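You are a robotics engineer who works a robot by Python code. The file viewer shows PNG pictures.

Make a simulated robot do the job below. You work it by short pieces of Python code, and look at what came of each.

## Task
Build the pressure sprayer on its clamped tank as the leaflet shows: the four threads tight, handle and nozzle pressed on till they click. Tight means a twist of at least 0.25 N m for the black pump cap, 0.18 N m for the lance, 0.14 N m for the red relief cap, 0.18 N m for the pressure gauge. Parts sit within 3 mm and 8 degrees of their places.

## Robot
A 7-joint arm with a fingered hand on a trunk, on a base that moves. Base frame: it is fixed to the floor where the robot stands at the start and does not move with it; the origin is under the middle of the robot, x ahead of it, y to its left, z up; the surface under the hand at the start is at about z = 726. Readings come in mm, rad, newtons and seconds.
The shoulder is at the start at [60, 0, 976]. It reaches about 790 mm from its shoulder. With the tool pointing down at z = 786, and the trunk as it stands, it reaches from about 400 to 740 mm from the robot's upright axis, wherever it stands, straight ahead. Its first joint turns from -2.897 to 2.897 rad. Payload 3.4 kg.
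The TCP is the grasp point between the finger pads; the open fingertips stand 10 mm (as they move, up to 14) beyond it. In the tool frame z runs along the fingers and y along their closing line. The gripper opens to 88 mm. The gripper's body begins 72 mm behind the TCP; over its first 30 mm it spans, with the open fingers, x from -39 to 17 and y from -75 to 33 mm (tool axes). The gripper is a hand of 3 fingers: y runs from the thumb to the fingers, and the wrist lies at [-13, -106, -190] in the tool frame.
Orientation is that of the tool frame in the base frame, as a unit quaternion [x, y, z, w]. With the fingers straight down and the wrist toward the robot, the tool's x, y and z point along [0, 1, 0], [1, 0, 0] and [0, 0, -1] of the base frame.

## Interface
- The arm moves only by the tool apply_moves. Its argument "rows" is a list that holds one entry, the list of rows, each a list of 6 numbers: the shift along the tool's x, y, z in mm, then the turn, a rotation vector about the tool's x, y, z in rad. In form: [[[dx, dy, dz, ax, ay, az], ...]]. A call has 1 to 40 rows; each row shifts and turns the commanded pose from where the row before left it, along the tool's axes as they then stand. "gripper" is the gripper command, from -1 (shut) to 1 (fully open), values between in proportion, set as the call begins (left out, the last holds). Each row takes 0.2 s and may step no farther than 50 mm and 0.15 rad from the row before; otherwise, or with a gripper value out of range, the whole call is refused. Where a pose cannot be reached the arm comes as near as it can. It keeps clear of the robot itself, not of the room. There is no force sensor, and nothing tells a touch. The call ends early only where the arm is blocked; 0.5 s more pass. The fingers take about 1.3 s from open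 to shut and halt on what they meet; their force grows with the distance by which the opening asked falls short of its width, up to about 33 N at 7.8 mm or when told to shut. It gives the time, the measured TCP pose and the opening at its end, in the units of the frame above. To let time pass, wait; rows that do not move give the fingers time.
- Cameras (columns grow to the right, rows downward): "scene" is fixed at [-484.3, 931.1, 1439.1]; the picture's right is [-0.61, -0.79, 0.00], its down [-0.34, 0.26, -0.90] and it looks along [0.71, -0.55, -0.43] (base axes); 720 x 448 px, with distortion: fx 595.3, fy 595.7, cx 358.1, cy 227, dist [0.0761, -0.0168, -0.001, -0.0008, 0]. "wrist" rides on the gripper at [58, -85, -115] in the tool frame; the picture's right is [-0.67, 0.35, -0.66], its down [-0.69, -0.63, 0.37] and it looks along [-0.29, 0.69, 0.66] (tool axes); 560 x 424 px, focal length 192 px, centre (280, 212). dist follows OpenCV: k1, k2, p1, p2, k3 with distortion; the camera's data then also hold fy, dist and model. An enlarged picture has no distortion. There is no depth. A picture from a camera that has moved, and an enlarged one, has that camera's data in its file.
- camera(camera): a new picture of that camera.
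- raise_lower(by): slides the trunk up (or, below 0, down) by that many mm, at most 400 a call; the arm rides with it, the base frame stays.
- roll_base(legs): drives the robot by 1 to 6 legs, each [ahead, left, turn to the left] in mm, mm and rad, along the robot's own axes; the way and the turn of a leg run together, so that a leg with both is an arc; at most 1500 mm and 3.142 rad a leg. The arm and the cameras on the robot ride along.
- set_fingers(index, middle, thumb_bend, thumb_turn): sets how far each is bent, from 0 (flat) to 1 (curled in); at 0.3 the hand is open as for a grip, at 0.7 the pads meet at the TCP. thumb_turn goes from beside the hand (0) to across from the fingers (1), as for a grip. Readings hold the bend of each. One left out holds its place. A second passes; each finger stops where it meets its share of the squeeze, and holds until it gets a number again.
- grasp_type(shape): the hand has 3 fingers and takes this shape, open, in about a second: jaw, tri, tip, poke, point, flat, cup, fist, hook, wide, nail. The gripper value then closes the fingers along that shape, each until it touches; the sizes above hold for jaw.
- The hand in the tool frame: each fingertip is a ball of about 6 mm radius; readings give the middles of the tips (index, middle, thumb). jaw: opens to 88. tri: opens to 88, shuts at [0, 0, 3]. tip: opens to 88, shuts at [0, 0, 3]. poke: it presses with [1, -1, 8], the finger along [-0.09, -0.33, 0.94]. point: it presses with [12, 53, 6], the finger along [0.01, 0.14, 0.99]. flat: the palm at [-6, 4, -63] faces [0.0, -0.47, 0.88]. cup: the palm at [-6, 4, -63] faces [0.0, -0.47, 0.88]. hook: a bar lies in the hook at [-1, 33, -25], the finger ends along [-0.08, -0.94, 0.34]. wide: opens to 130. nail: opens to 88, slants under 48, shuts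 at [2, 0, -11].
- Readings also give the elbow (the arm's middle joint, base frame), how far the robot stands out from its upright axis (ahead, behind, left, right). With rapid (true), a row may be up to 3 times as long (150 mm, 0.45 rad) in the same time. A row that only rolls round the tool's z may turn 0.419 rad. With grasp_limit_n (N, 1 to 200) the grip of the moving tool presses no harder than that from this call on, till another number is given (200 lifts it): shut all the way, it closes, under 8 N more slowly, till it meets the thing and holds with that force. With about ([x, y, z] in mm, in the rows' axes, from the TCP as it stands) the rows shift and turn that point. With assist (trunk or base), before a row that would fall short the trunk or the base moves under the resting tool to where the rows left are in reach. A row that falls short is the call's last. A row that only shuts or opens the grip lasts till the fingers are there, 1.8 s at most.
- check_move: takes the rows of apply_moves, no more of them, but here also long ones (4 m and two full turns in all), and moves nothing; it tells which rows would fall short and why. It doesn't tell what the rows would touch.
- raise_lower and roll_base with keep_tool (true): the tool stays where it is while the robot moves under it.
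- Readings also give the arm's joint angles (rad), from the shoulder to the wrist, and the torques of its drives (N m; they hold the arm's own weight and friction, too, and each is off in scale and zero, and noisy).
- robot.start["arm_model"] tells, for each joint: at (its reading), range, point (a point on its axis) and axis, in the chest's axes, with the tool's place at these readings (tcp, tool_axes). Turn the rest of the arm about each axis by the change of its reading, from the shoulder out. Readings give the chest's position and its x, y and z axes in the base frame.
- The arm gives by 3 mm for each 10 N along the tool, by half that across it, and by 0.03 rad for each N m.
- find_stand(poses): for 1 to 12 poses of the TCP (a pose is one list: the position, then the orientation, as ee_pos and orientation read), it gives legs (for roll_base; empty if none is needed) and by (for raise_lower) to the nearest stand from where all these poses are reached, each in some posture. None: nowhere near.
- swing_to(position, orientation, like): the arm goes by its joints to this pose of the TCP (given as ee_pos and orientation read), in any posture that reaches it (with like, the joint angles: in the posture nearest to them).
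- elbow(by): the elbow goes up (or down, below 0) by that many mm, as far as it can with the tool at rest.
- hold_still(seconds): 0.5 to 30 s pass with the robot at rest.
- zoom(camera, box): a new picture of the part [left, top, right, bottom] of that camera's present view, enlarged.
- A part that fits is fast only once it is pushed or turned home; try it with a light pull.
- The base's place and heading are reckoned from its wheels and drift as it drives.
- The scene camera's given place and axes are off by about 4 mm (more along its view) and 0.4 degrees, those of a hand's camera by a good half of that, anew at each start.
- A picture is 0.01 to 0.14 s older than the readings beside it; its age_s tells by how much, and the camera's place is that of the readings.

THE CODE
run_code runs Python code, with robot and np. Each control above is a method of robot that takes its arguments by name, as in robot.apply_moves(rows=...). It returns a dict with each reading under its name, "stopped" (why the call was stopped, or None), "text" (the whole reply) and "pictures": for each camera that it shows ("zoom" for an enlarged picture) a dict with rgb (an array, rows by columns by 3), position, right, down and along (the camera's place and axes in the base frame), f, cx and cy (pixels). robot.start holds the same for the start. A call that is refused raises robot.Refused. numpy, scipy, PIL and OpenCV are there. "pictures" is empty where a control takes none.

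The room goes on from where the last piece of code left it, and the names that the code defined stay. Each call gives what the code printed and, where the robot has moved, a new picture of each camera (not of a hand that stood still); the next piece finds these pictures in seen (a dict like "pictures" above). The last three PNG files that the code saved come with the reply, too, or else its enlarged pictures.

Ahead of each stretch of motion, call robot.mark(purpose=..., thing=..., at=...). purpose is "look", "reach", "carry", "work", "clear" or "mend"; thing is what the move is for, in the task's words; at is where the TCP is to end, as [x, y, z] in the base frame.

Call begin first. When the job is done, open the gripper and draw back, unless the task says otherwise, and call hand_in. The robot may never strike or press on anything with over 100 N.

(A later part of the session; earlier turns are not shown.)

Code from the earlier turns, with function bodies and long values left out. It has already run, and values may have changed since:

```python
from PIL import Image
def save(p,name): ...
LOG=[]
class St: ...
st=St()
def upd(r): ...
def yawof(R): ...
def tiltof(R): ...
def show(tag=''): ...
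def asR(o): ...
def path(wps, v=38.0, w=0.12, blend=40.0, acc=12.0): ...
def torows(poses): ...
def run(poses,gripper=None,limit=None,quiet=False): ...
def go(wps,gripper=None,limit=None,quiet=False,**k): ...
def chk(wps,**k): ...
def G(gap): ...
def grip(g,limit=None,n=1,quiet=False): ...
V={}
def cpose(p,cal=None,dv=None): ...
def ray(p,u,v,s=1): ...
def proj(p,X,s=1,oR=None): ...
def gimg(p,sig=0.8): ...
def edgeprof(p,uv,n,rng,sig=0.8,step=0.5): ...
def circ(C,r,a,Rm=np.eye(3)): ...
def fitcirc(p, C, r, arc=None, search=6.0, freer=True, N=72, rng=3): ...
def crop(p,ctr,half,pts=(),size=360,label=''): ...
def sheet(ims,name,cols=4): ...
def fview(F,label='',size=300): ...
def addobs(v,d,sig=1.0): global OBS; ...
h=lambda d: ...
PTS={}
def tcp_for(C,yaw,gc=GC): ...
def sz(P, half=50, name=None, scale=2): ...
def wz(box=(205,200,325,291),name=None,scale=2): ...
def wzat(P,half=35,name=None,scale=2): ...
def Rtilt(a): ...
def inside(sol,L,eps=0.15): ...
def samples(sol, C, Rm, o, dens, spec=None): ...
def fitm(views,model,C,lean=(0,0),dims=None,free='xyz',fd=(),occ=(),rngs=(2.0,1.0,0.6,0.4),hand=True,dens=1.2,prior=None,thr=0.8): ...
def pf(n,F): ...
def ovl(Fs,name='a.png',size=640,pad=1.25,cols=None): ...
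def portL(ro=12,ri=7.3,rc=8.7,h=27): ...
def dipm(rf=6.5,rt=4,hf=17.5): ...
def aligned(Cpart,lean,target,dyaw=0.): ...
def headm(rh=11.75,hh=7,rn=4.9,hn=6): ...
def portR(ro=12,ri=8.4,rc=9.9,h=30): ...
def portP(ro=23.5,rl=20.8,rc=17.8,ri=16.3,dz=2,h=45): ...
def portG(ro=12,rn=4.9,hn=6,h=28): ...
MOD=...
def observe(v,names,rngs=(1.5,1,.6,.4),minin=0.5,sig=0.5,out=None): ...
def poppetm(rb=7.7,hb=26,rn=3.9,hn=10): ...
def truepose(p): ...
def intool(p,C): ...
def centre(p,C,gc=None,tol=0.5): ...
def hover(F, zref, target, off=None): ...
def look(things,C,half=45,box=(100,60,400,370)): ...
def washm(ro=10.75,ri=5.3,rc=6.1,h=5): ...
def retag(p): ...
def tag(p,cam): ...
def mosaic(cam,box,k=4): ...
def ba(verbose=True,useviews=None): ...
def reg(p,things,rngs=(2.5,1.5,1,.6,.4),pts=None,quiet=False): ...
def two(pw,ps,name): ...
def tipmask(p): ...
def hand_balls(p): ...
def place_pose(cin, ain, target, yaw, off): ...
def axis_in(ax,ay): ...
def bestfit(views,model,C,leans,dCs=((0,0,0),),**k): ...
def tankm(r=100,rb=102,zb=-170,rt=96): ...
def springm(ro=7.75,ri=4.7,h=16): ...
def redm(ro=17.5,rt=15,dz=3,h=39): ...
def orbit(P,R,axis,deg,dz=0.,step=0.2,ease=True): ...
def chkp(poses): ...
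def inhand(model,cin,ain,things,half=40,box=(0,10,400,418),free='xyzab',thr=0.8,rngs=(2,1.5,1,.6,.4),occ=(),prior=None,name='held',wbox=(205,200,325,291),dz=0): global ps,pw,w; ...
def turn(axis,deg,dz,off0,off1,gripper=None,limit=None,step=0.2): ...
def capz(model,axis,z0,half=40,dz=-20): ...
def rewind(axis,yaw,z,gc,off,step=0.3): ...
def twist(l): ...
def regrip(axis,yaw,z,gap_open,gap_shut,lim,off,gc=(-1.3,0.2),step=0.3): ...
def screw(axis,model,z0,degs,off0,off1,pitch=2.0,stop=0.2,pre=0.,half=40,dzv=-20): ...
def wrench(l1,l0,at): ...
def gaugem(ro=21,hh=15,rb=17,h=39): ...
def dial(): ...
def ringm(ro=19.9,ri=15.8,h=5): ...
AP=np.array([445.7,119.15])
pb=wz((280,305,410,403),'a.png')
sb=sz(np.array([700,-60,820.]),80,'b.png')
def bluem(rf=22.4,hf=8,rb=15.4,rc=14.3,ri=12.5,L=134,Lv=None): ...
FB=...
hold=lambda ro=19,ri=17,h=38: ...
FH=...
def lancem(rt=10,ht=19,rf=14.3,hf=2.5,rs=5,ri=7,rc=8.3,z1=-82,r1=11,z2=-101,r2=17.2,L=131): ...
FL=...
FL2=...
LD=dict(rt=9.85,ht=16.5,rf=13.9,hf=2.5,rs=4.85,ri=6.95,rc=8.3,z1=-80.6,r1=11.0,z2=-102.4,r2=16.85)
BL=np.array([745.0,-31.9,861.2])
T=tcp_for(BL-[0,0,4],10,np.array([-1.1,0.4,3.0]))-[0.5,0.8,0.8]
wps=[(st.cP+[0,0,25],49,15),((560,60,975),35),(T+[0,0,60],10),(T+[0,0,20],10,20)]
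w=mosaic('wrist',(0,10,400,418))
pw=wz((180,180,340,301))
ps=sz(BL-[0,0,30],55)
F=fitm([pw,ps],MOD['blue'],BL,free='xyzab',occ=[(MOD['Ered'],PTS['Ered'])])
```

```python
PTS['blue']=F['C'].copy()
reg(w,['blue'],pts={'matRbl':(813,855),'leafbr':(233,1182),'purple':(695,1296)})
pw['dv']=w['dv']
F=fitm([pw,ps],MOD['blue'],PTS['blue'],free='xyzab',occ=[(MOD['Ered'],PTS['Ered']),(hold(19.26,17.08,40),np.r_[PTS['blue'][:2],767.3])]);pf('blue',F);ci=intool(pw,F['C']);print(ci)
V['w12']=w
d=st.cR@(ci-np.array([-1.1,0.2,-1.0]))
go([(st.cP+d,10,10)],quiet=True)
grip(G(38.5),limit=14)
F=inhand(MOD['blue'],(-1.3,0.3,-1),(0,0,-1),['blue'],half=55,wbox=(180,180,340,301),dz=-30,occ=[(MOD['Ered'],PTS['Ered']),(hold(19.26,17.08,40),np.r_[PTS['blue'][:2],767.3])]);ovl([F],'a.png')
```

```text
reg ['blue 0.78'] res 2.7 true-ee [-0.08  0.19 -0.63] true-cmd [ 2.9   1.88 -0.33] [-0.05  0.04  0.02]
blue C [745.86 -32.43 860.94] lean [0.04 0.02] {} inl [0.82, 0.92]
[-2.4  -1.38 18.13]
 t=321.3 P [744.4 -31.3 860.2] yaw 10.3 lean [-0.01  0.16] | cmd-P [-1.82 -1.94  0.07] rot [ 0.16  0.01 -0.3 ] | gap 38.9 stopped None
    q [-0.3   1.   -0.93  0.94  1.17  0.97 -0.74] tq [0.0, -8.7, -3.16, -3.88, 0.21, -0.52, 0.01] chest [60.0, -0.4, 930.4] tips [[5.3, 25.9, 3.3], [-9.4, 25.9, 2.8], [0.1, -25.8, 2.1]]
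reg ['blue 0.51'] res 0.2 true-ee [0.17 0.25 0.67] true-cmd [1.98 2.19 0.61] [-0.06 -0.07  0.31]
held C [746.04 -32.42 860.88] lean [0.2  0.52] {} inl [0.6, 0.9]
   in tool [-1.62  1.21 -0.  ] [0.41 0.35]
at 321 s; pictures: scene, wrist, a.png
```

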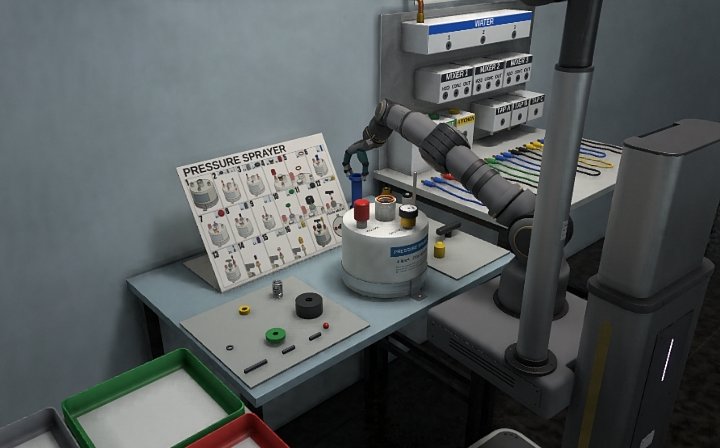

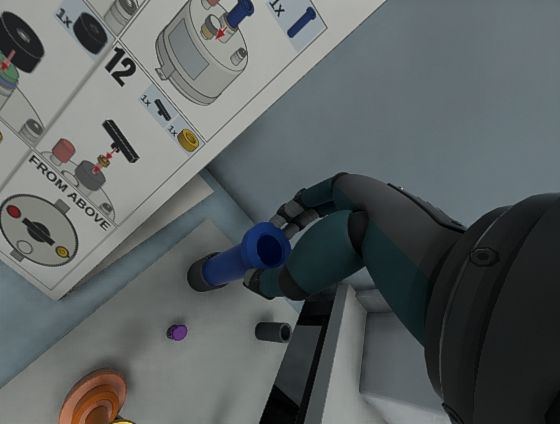

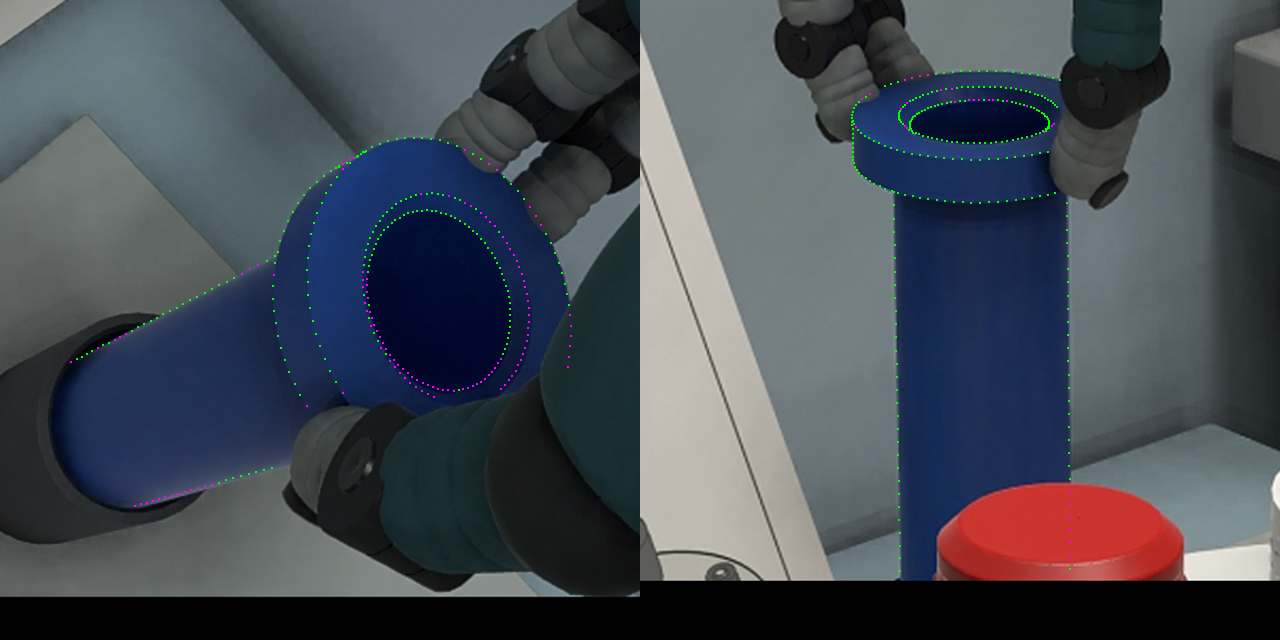

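```python
cin=F['cin'].copy();ain=F['ain'].copy();OFFP=np.array([1.6,0.95,0.8])
H,RH=place_pose(cin,ain,np.r_[AP,929+9+134],49,OFFP);print(H)
wps=[(st.cP+[0,0,72],10,18),((640,25,1030),22),((540,85,1105),38),(H+[0,0,22],RH),(H,RH,10)]
chk(wps,blend=[20,40,40,15])
robot.mark(purpose='carry',thing='blue cylinder',at=[445,119,937])
go(wps,blend=[20,40,40,15])
def bluem2(L=134,cb=0): return bluem(rf=22.4,hf=8,rb=15.35,rc=14.2,ri=12.3,L=L)[:2]+[(0,15.35,-L,-8,'sb')]
MOD['blue']=bluem2()
F=inhand(MOD['blue'],cin,ain,['Ered','Egauge','cap','green'],half=100,wbox=(160,190,320,311),dz=-75)
print('bottom',F['C']-134*F['R'][:,2]);ovl([F],'a.png',size=800,pad=1.15);pz=sz(np.r_[AP,935],35,'b.png')
```

```text
[ 442.09  118.35 1071.2 ]
19 every row is in reach
fingertips at the last pose, as now bent (base frame): [[458.0, 141.0, 1069.0], [468.0, 132.0, 1069.0], [428.0, 99.0, 1070.0]]
 t=325.8 P [ 443.3  118.2 1072.9] yaw 48.9 lean [ 0.56 -0.46] | cmd-P [-1.21  0.15 -1.7 ] rot [ 0.07 -0.48  0.11] | gap 39.4 stopped None
    q [-1.19 -0.43 -0.75  1.72 -0.02  1.15 -0.45] tq [0.12, -0.18, 1.64, -5.35, 0.22, -0.61, -0.02] chest [58.5, -0.6, 931.5] tips [[4.7, 25.0, 2.5], [-9.4, 25.9, 2.8], [0.1, -25.8, 2.1]]
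reg ['Ered 0.46', 'Egauge 0.93', 'cap 0.60', 'green 0.66'] res 0.9 true-ee [ 0.64  0.3  -0.98] true-cmd [1.85 0.15 0.72] [-0.11  0.33  0.02]
held C [ 445.09  117.98 1072.73] lean [ 2.13 -0.78] {} inl [0.74, 0.62]
   in tool [-1.2   0.36 -0.83] [-1.54  0.85]
bottom [440.1  119.81 938.84]
at 326 s; pictures: scene, wrist, a.png, b.png
```

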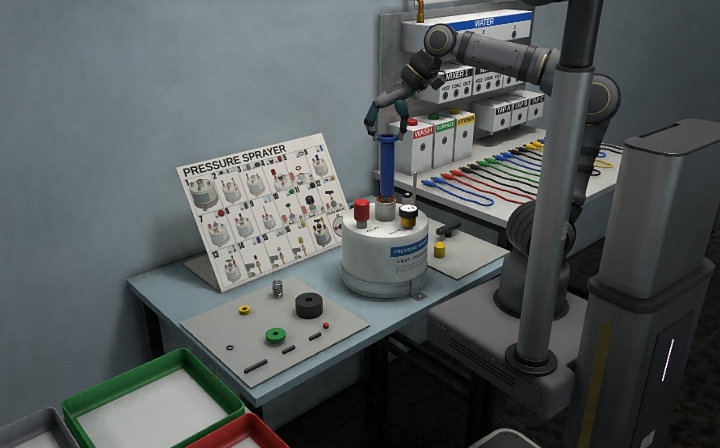

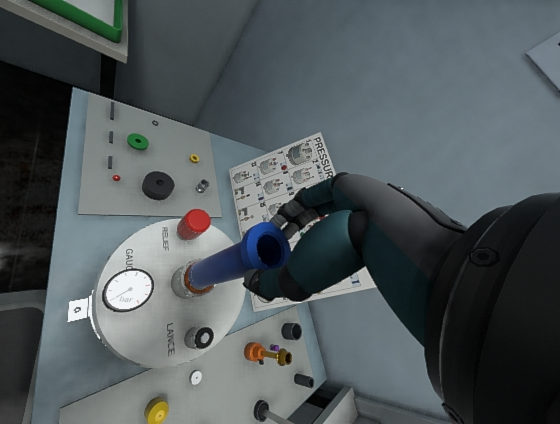

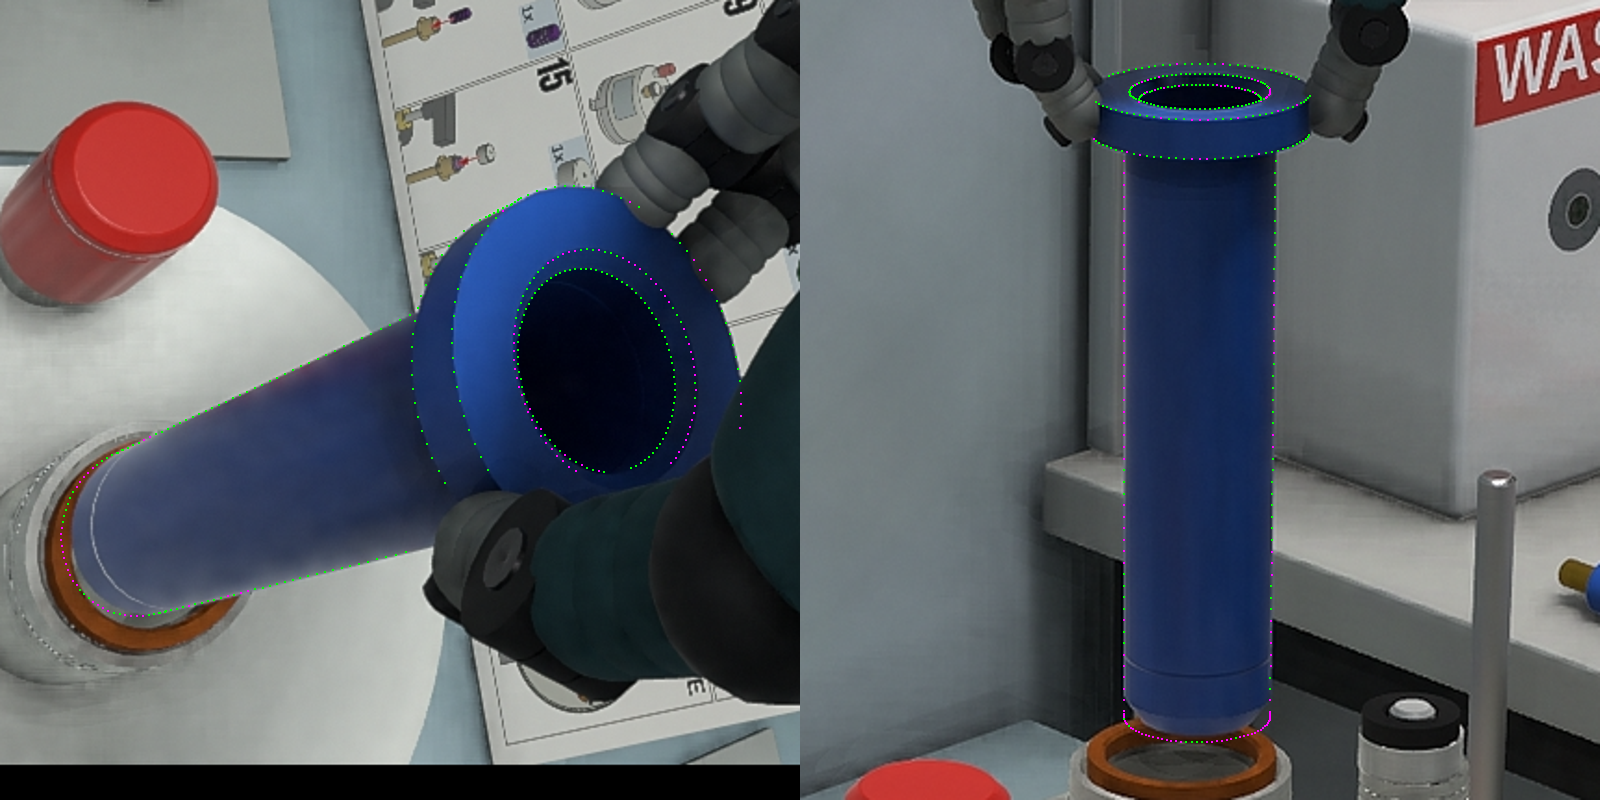

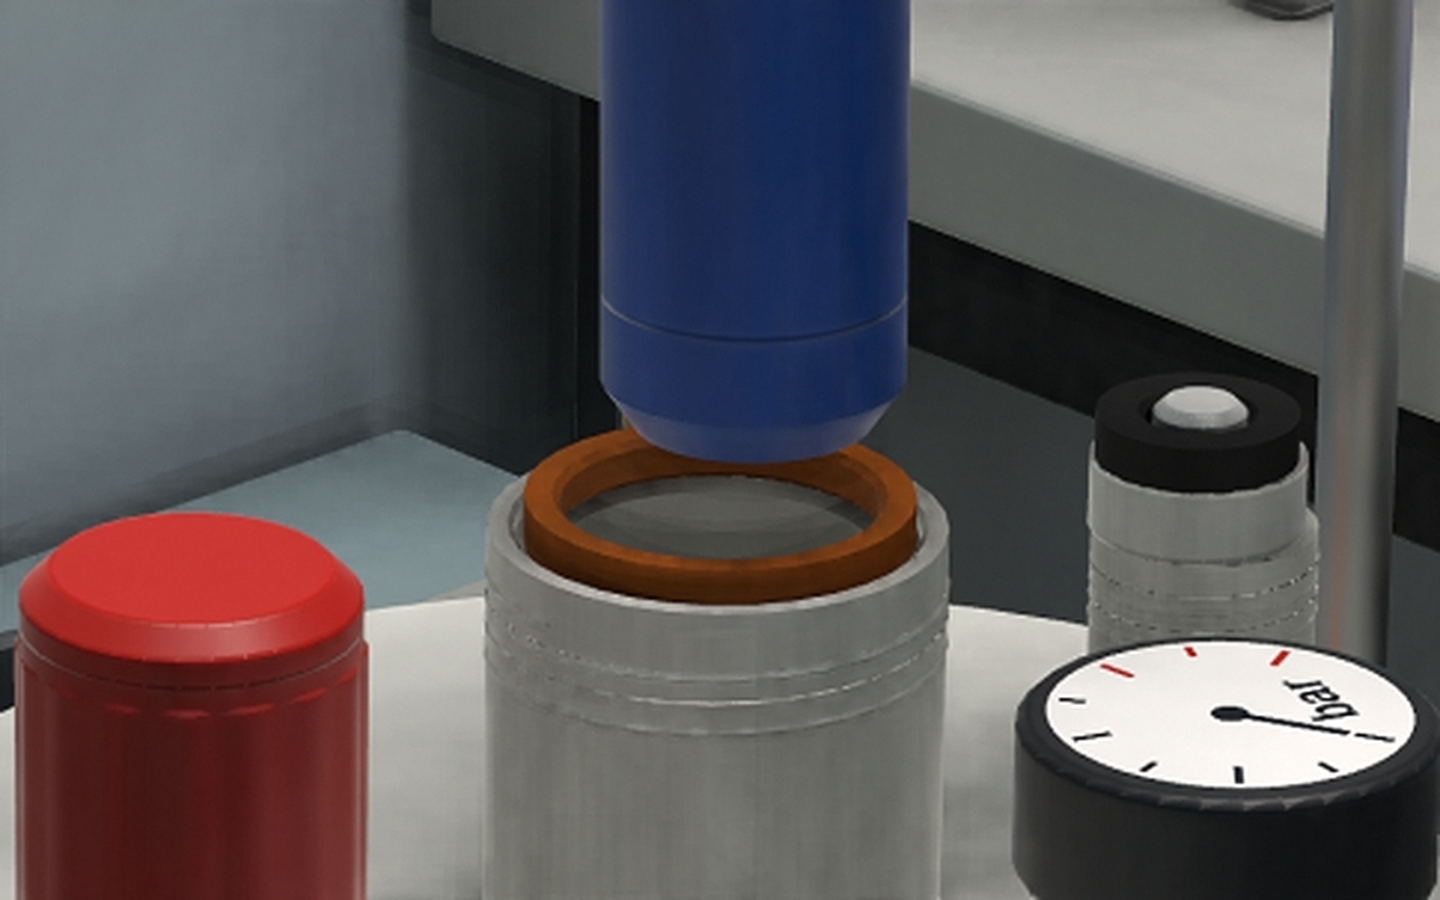

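```python
MOD['blue']=bluem(rf=22.4,hf=8,rb=15.35,rc=14.2,ri=12.3)[:2]+[(0,15.35,-130.5,-8,'sb'),(0,12.3,-134,-130.5,'b')]
AI=np.array([445.8,118.95])
P1,R1=hover(F,-134,np.r_[AI,931.5])
go([(P1,R1,5)])
F=inhand(MOD['blue'],F['cin'],F['ain'],['Ered','Egauge','cap','green'],half=100,wbox=(160,190,320,311),dz=-75)
Fr=fitm([pw,ps],MOD['Ering'],PTS['Ering'],free='xy',occ=[(MOD['Ppump'],PTS['Ppump']),(MOD['blue'],F['C'],F['lean'])]);pf('ring',Fr)
print('bottom',F['C']-134*F['R'][:,2]);ovl([F,Fr],'a.png',size=800,pad=1.1)
```

```text
t=327.2 P [ 445.2  118.9 1064.7] yaw 49.0 lean [-1.81  0.06] | cmd-P [-2.34  0.4  -0.85] rot [-0.19 -0.24 -0.03] | gap 38.9 stopped None
    q [-1.17 -0.46 -0.72  1.78 -0.05  1.09 -0.45] tq [-0.01, 0.04, 1.44, -5.33, 0.18, -0.72, -0.02] chest [58.4, -0.6, 931.5] tips [[5.6, 26.5, 4.3], [-9.4, 25.9, 2.8], [0.1, -27.4, 2.9]]
reg ['Ered 0.47', 'Egauge 0.94', 'cap 0.58', 'green 0.69'] res 0.8 true-ee [ 0.28  1.34 -0.35] true-cmd [2.62 0.94 0.5 ] [0.29 0.13 0.09]
held C [ 446.09  119.65 1064.53] lean [-1.6   0.02] {} inl [0.76, 0.58]
   in tool [-0.85 -0.05 -0.16] [-0.21  0.25]
ring C [446.1  118.71 929.03] lean [0. 0.] {} inl [0.86, 0.67]
bottom [449.83 119.61 930.58]
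at 327 s; pictures: scene, wrist, a.png
```

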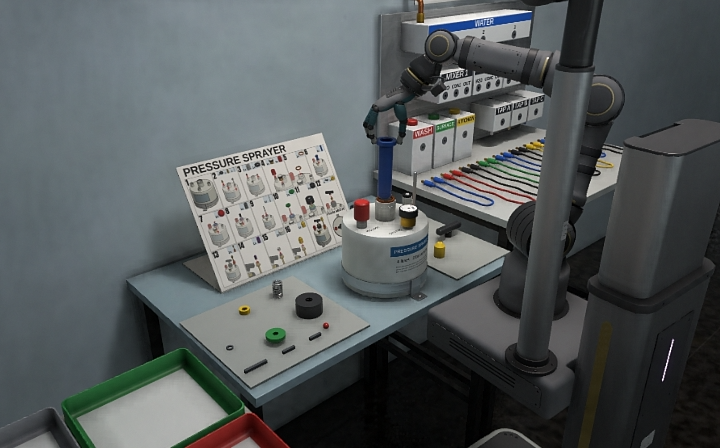

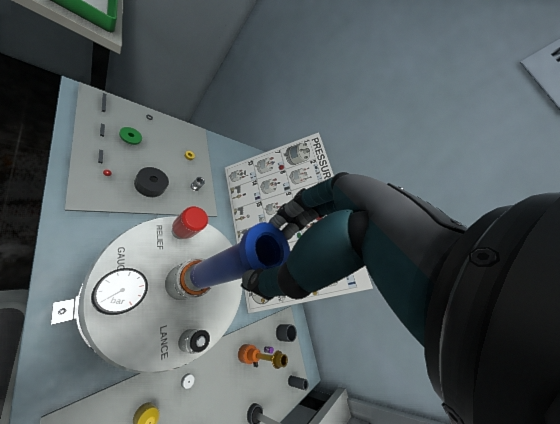

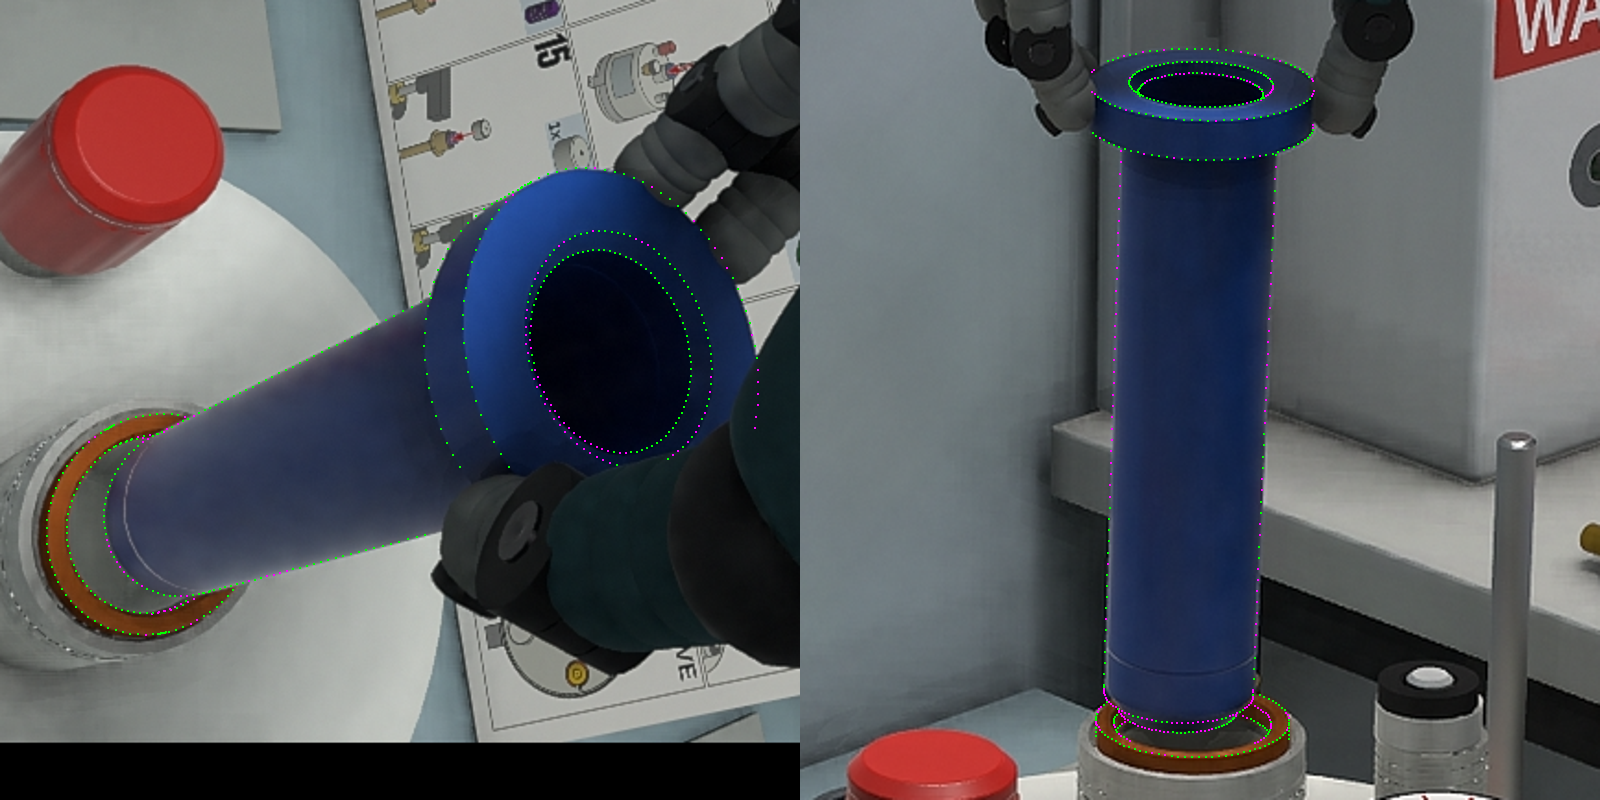

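```python
Cb=F['C']-134*F['R'][:,2]
P1,R1=aligned(Cb,F['lean']*0.75,np.r_[445.95,118.8,931.0])
l0=LOG[-1]
go([(P1,R1,3),(P1-[0,0,14],R1,4)],blend=0.5)
print(wrench(LOG[-1],l0,st.P)[0])
F=inhand(MOD['blue'][:3],F['cin'],F['ain'],['Ered','Egauge','cap','green'],half=100,wbox=(160,190,320,311),dz=-75,occ=[(MOD['Ppump'],PTS['Ppump']),(MOD['Ering'],PTS['Ering'])])
Fr=fitm([pw,ps],MOD['Ering'],PTS['Ering'],free='xyz',occ=[(MOD['Ppump'],PTS['Ppump']),(MOD['blue'],F['C'],F['lean'])]);pf('ring',Fr)
print('bottom',F['C']-134*F['R'][:,2]);ovl([F,Fr],'a.png',size=800,pad=1.1)
```

```text
t=329.1 P [ 443.9  119.3 1051.8] yaw 49.0 lean [-0.54  0.2 ] | cmd-P [-2.13 -0.84 -1.42] rot [-0.04 -0.31 -0.02] | gap 36.4 stopped None
    q [-1.17 -0.46 -0.73  1.8  -0.04  1.08 -0.46] tq [0.24, -0.25, 1.84, -5.14, 0.13, -0.61, 0.02] chest [58.4, -0.6, 931.4] tips [[4.9, 25.6, 3.7], [-9.5, 26.3, 4.2], [0.9, -24.7, 2.7]]
[-3.87 -0.51 -0.74  0.06 -0.69 -0.36]
reg ['Ered 0.46', 'Egauge 0.89', 'cap 0.56', 'green 0.68'] res 0.8 true-ee [ 0.66 -0.16 -0.36] true-cmd [2.79 0.69 1.05] [0.15 0.35 0.09]
held C [ 444.58  119.66 1052.05] lean [-0.21  0.26] {} inl [0.32, 0.19]
   in tool [ 0.32  0.4  -0.62] [-0.11  0.33]
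ring C [445.86 118.73 928.85] lean [0. 0.] {} inl [0.63, 0.57]
bottom [445.07 119.05 918.06]
at 329 s; pictures: scene, wrist, a.png
```

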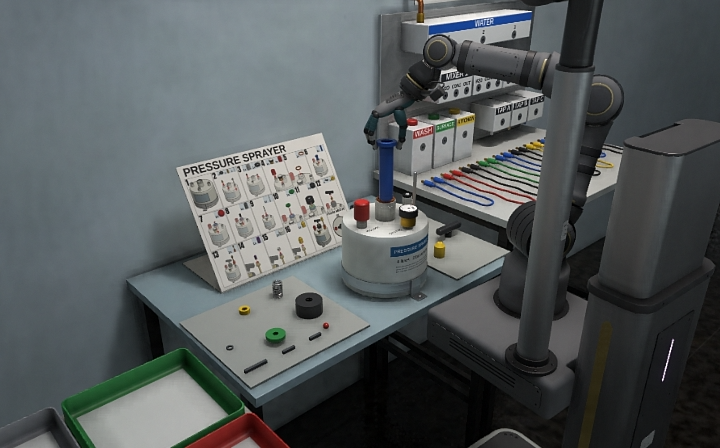

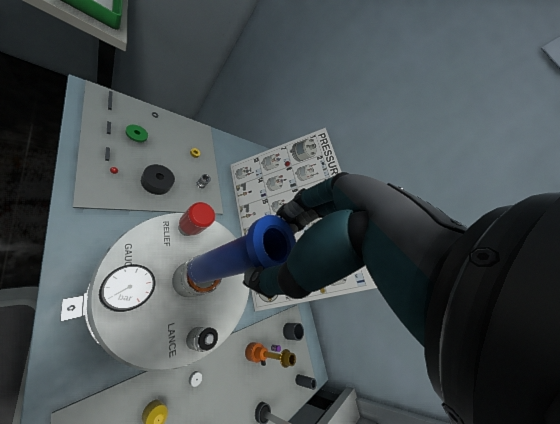

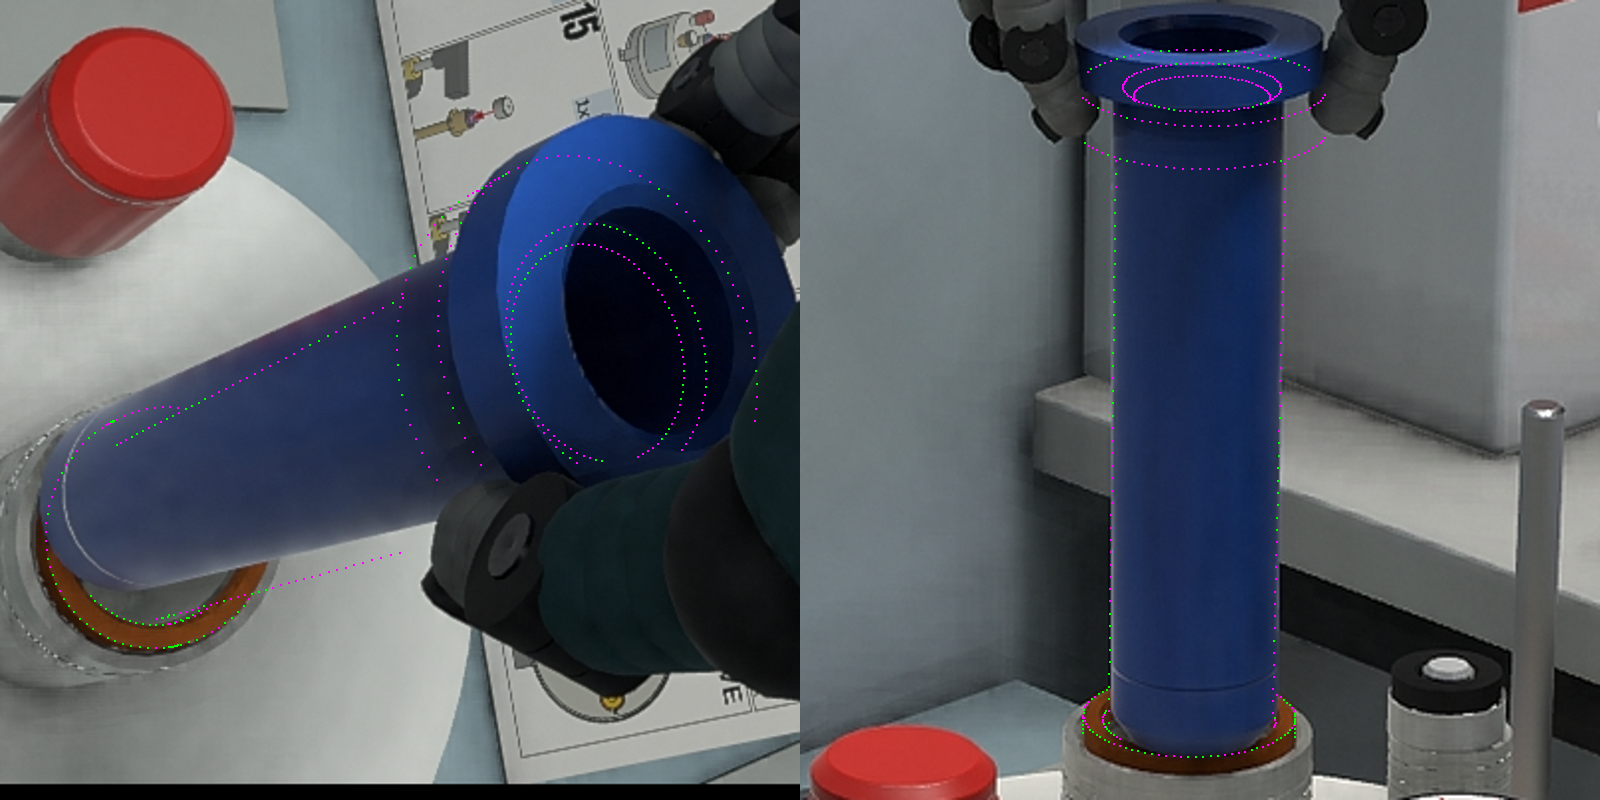

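```python
F=bestfit([pw,ps],MOD['blue'],[444.5,119.5,1063],[(2,-2),(1,-1),(2,-1)],rngs=(3,2,1.5,1,.6,.4));pf('blue',F);print('bottom',F['C']-134*F['R'][:,2],intool(pw,F['C']))
ovl([F],'a.png',size=800,pad=1.1)
p1=sz(np.r_[AP,930],35);p2=sz(np.r_[AP,1055],40);p3=wz((225,195,325,271));p4=wz((160,245,230,298))
sheet([Image.fromarray(p['rgb']).resize((720,480)) for p in (p1,p2,p3,p4)],'b.png',2)
```

```text
blue C [ 443.99  120.72 1062.39] lean [ 2.15 -1.34] {} inl [0.73, 0.44]
bottom [438.98 123.86 928.52] [  1.38   0.87 -10.96]
at 329 s; pictures: a.png, b.png
```

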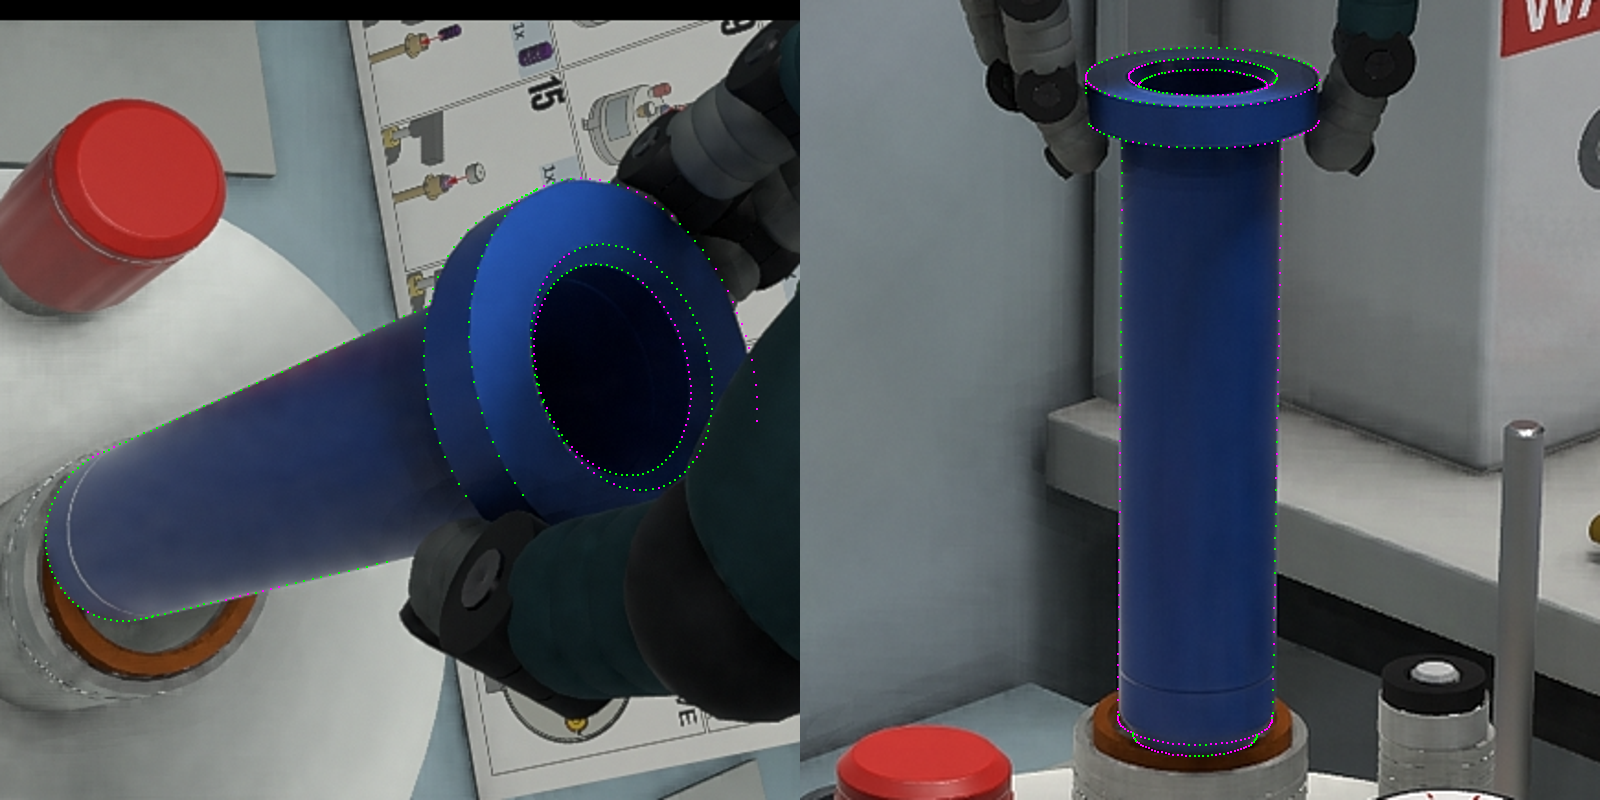

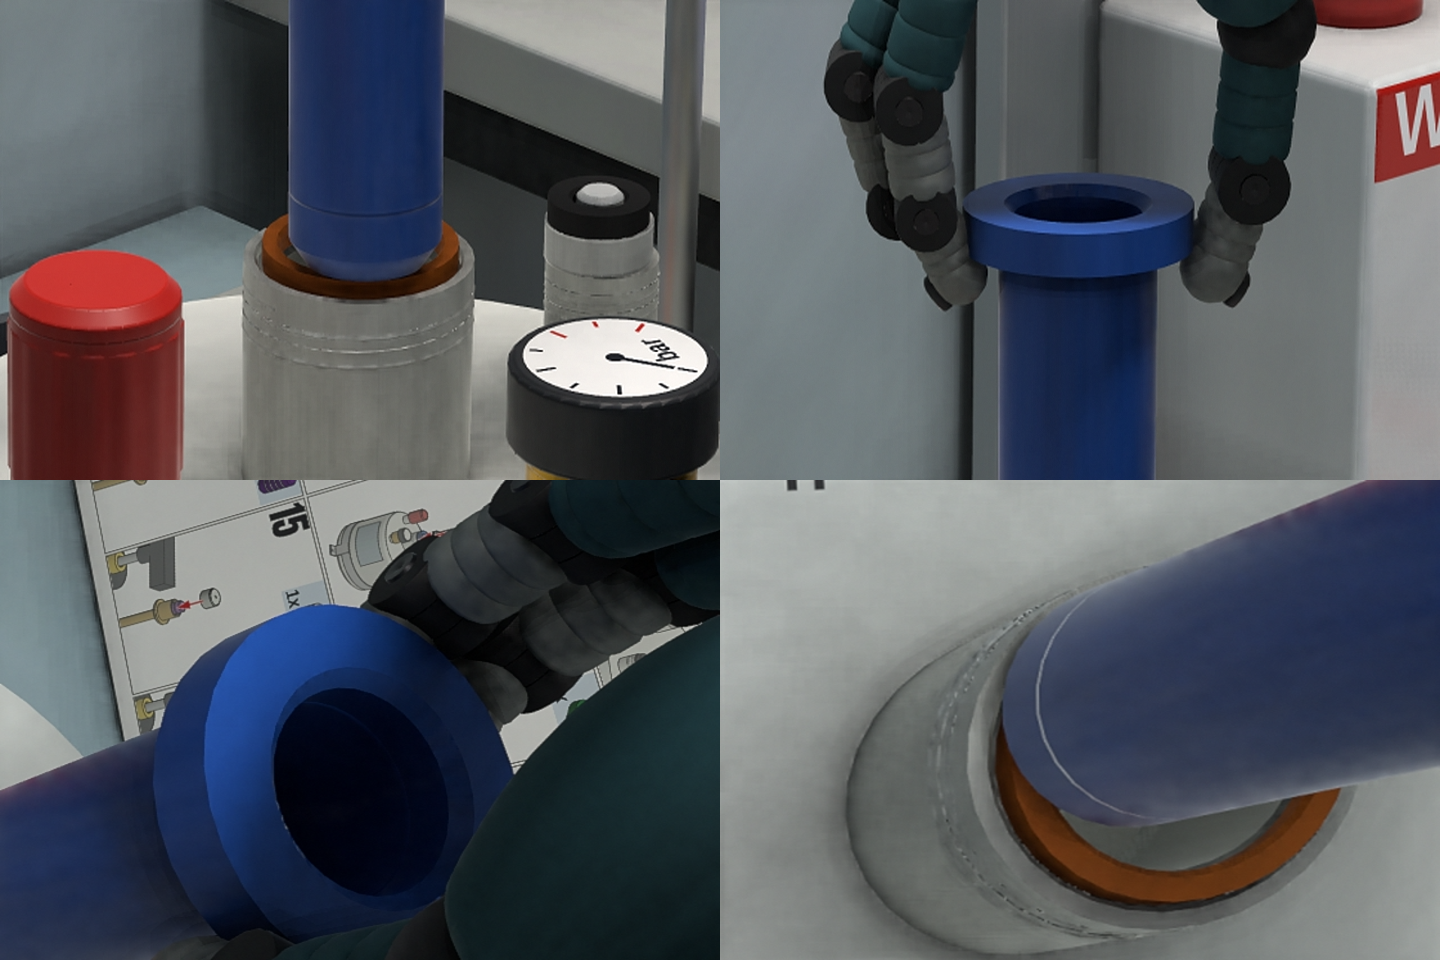

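```python
robot.mark(purpose='mend',thing='blue cylinder',at=(st.cP+[1.9,-1.9,5]).tolist())
go([(st.cP+[1.9,-1.9,5.0],st.cR,2)])
def bm(F):
    Fn=None
    global w,pw,ps
    w=mosaic('wrist',(0,10,400,418));reg(w,['Ered','Egauge','cap','green'],quiet=True);pw=wz((160,190,320,311));pw['dv']=w['dv'];ps=sz(np.r_[AP,990],100)
    P,R=truepose(pw)
    Fn=bestfit([pw,ps],MOD['blue'],P+R@F['cin'],[(0,0),(2,-1.5),(-2,1.5)],rngs=(3,2,1.5,1,.6,.4));Fn['cin']=intool(pw,Fn['C']);pf('blue',Fn);print('   bottom',Fn['C']-134*Fn['R'][:,2],'in tool',Fn['cin'],'t',st.r['time'])
    return Fn
F['cin']=np.array([1.38,0.87,-10.0])
F=bm(F)
upd(robot.hold_still(seconds=0.7));F=bm(F)
ovl([F],'a.png',size=800,pad=1.1)
```

```text
t=330.1 P [ 445.2  118.6 1056.9] yaw 49.0 lean [-0.54  0.2 ] | cmd-P [-1.53 -2.04 -1.52] rot [-0.04 -0.31 -0.02] | gap 35.3 stopped None
    q [-1.17 -0.45 -0.74  1.78 -0.03  1.1  -0.46] tq [-0.16, 0.13, 1.56, -5.74, 0.24, -0.49, 0.01] chest [58.5, -0.6, 931.5] tips [[5.0, 23.9, 3.6], [-9.0, 24.9, 4.2], [0.3, -24.8, 2.7]]
blue C [ 445.53  119.88 1066.09] lean [ 1.18 -0.73] {} inl [0.82, 0.6]
   bottom [442.76 121.59 932.12] in tool [  1.33   1.   -10.24] t 330.1
blue C [ 445.6   119.73 1066.64] lean [ 1.1  -0.72] {} inl [0.85, 0.63]
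   bottom [443.04 121.43 932.68] in tool [  1.35   0.97 -10.33] t 330.8
at 331 s; pictures: scene, wrist, a.png
```

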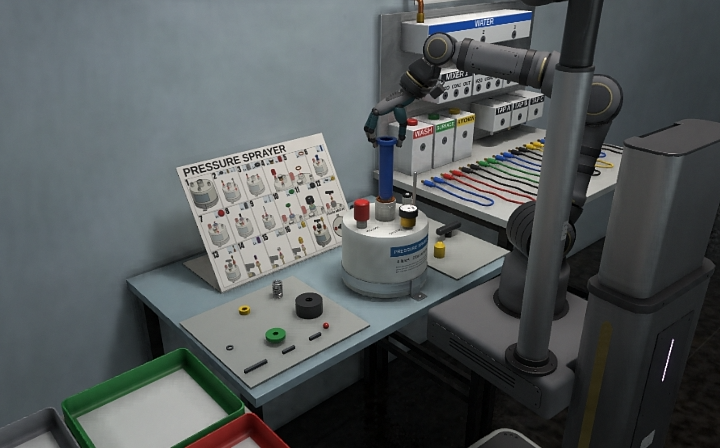

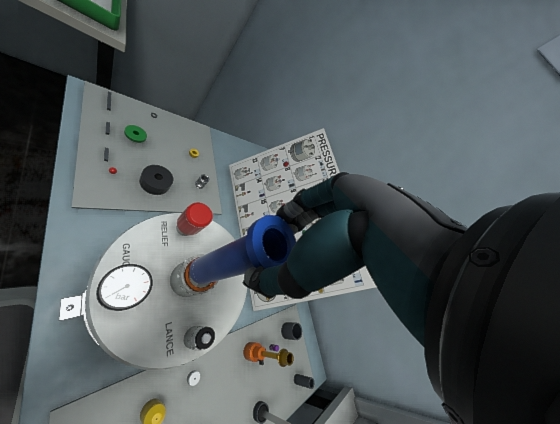

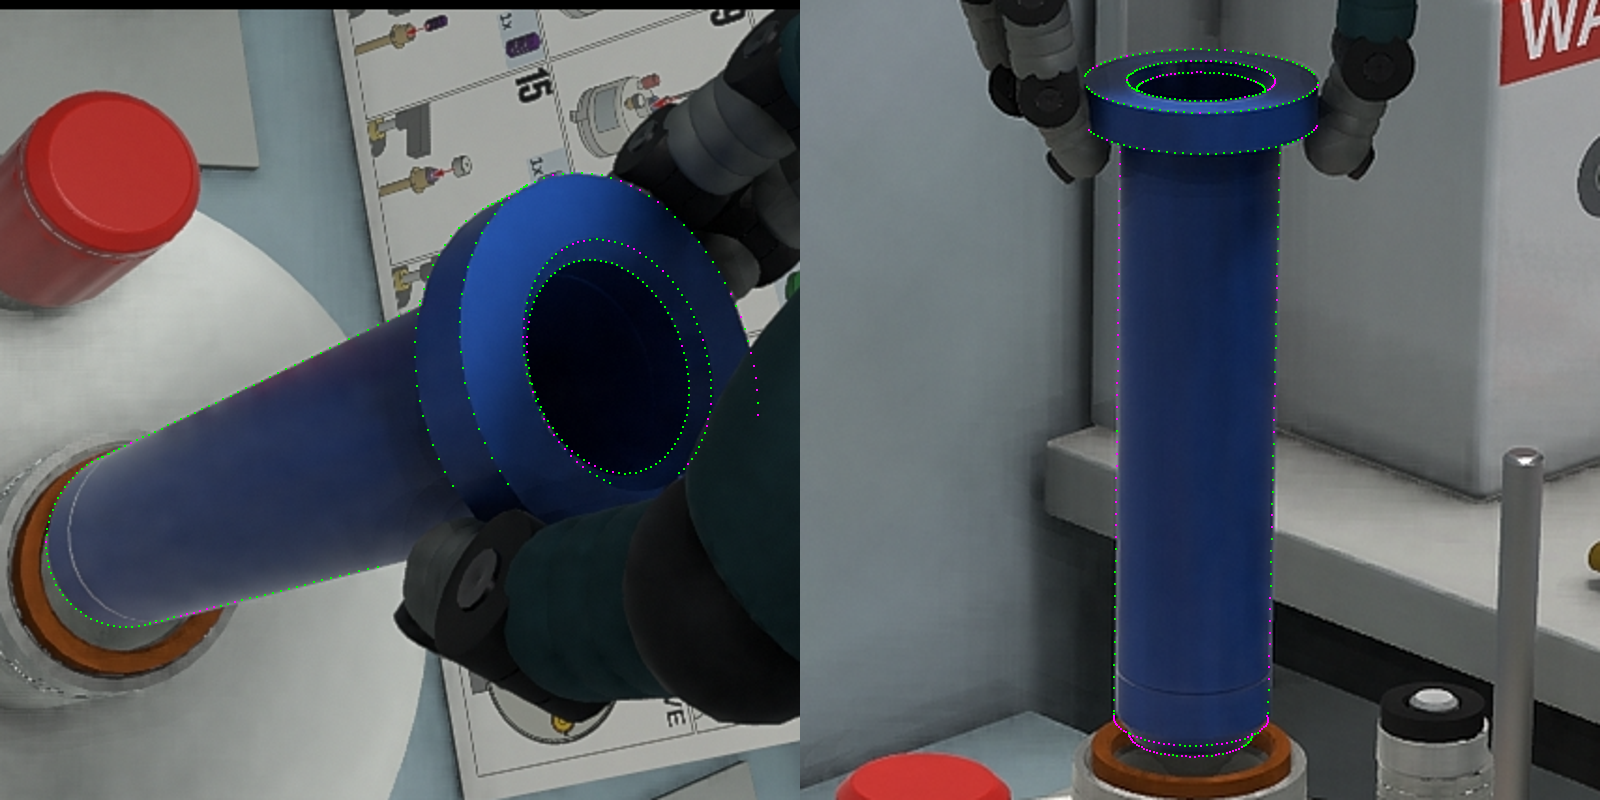

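```python
go([(st.cP+[2.7,-2.5,-1.2],st.cR,1.2)],quiet=True)
F=bm(F)
Cb=F['C']-134*F['R'][:,2];e=np.r_[445.9,118.8]-Cb[:2];print(e)
if np.linalg.norm(e)<1.8:
    go([(st.cP+np.r_[e*0.7,-9],st.cR,2.5)],quiet=True)
    F=bm(F)
ovl([F],'a.png',size=800,pad=1.1)
```

```text
blue C [ 447.74  116.9  1065.86] lean [ 1.23 -0.84] {} inl [0.78, 0.58]
   bottom [444.86 118.85 931.91] in tool [  1.41   0.86 -10.58] t 331.9
[ 1.04 -0.05]
blue C [ 448.49  116.59 1056.69] lean [ 1.22 -0.74] {} inl [0.75, 0.5]
   bottom [445.63 118.32 922.73] in tool [  1.41   0.86 -10.65] t 333.1
at 333 s; pictures: scene, wrist, a.png
```

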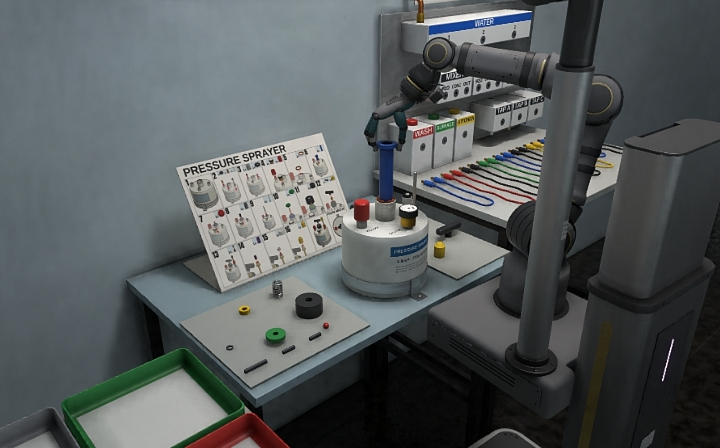

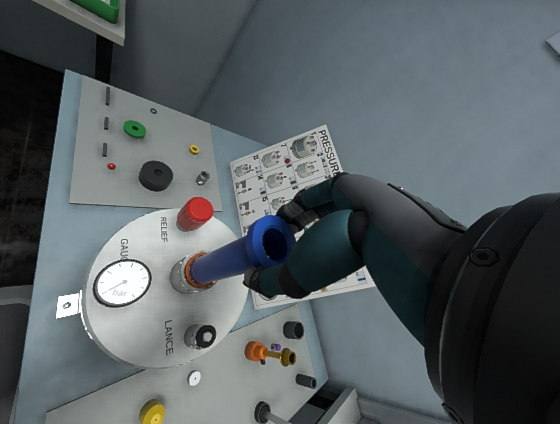

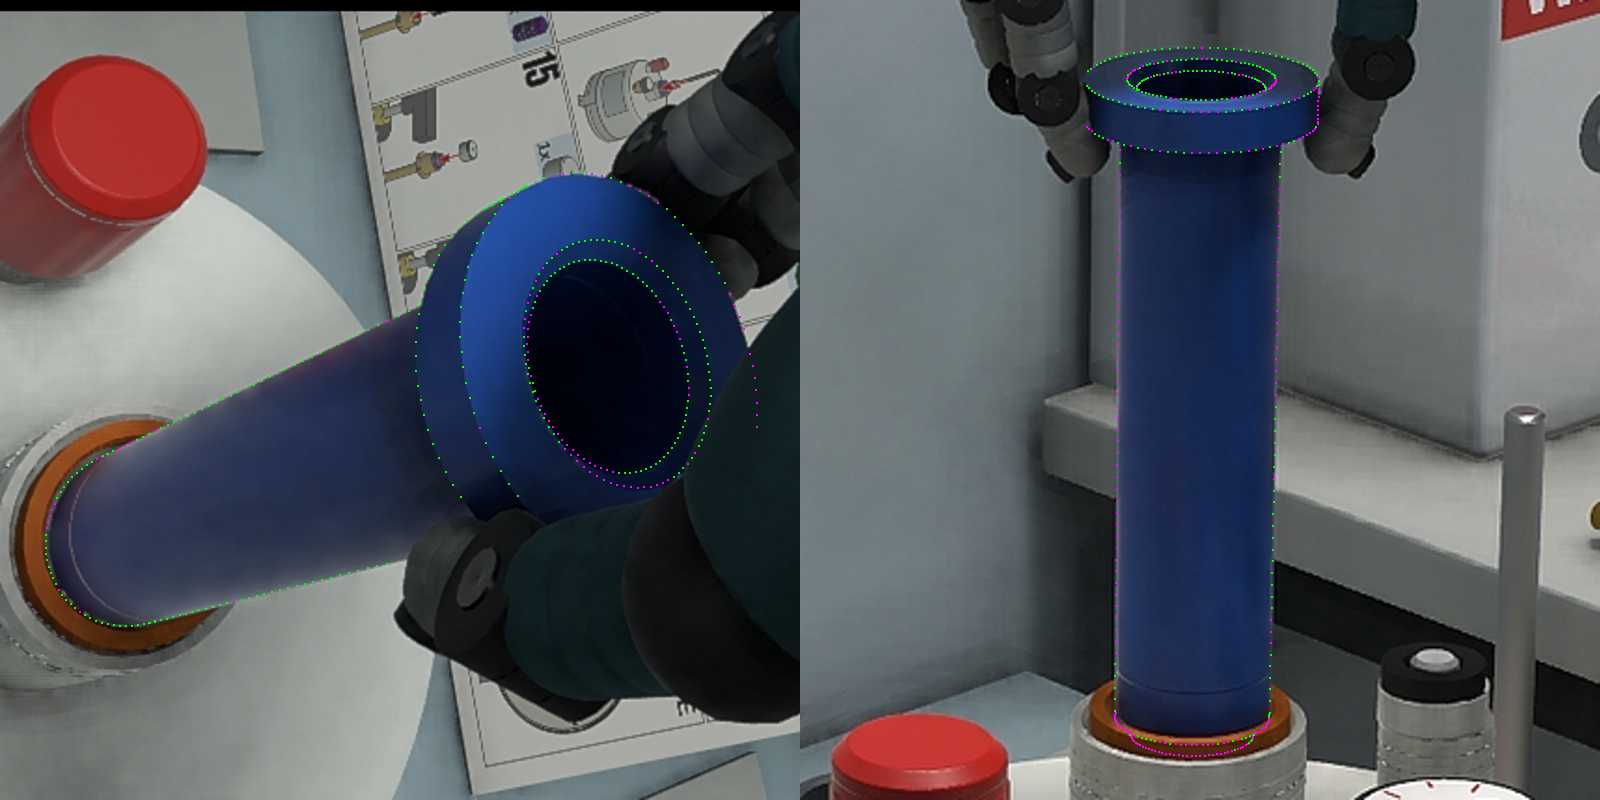

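```python
robot.mark(purpose='carry',thing='blue cylinder',at=[445.7,119.1,937])
P1=st.cP+[-2.7,2.4,-10];P2=P1-[0,0,60]
go([(P1,st.cR,5),(P2,st.cR,12)],blend=3,quiet=True)
occN=[(MOD['Ppump'],PTS['Ppump']),(MOD['Ering'],PTS['Ering'])]
def bl(L): return MOD['blue'][:2]+[(0,15.35,-L,-8,'s')]
F=inhand(bl(55),F['cin'],(0,0,-1),['Ered','Egauge','cap','green'],half=60,wbox=(170,190,320,303),dz=-30,occ=occN);ovl([F],'a.png',size=700,pad=1.3)
if abs(F['cin'][2]+10.6)<1.5:
    go([(st.cP+np.r_[AP-F['C'][:2],947.8-F['C'][2]],st.cR,10)],quiet=True)
    F=inhand(bl(16),F['cin'],(0,0,-1),['Ered','Egauge','cap','green'],half=45,wbox=(170,190,320,303),dz=-15,occ=occN);ovl([F],'a.png',size=700,pad=1.6)
show()
```

```text
reg ['Ered 0.56', 'Egauge 0.94', 'cap 0.64', 'green 0.67'] res 0.7 true-ee [-0.38  0.15 -1.07] true-cmd [1.52 0.83 0.55] [0.12 0.39 0.08]
held C [445.06 119.   986.6 ] lean [ 0.04 -0.14] {} inl [0.65, 0.78]
   in tool [  1.72   0.8  -10.87] [-0.55  0.13]
reg ['Ered 0.62', 'Egauge 0.86', 'cap 0.56', 'green 0.65'] res 0.6 true-ee [ 0.3  -0.14 -0.7 ] true-cmd [1.26 1.89 1.61] [0.11 0.48 0.05]
held C [445.36 120.09 949.01] lean [0.21 0.29] {} inl [0.72, 0.81]
   in tool [  1.71   0.64 -11.02] [-0.33  0.5 ]
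 t=337.0 P [446.  118.6 938.7] yaw 49.0 lean [-0.54  0.2 ] | cmd-P [-0.96 -2.03 -2.31] rot [-0.04 -0.31 -0.02] | gap 35.3 stopped None
    q [-1.18 -0.48 -0.85  2.16 -0.04  0.74 -0.55] tq [0.24, 0.13, 1.85, -5.31, 0.16, -0.67, 0.0] chest [58.5, -0.6, 931.9] tips [[5.0, 23.9, 3.6], [-9.0, 24.9, 4.2], [0.3, -24.8, 2.7]]
at 337 s; pictures: scene, wrist, a.png
```

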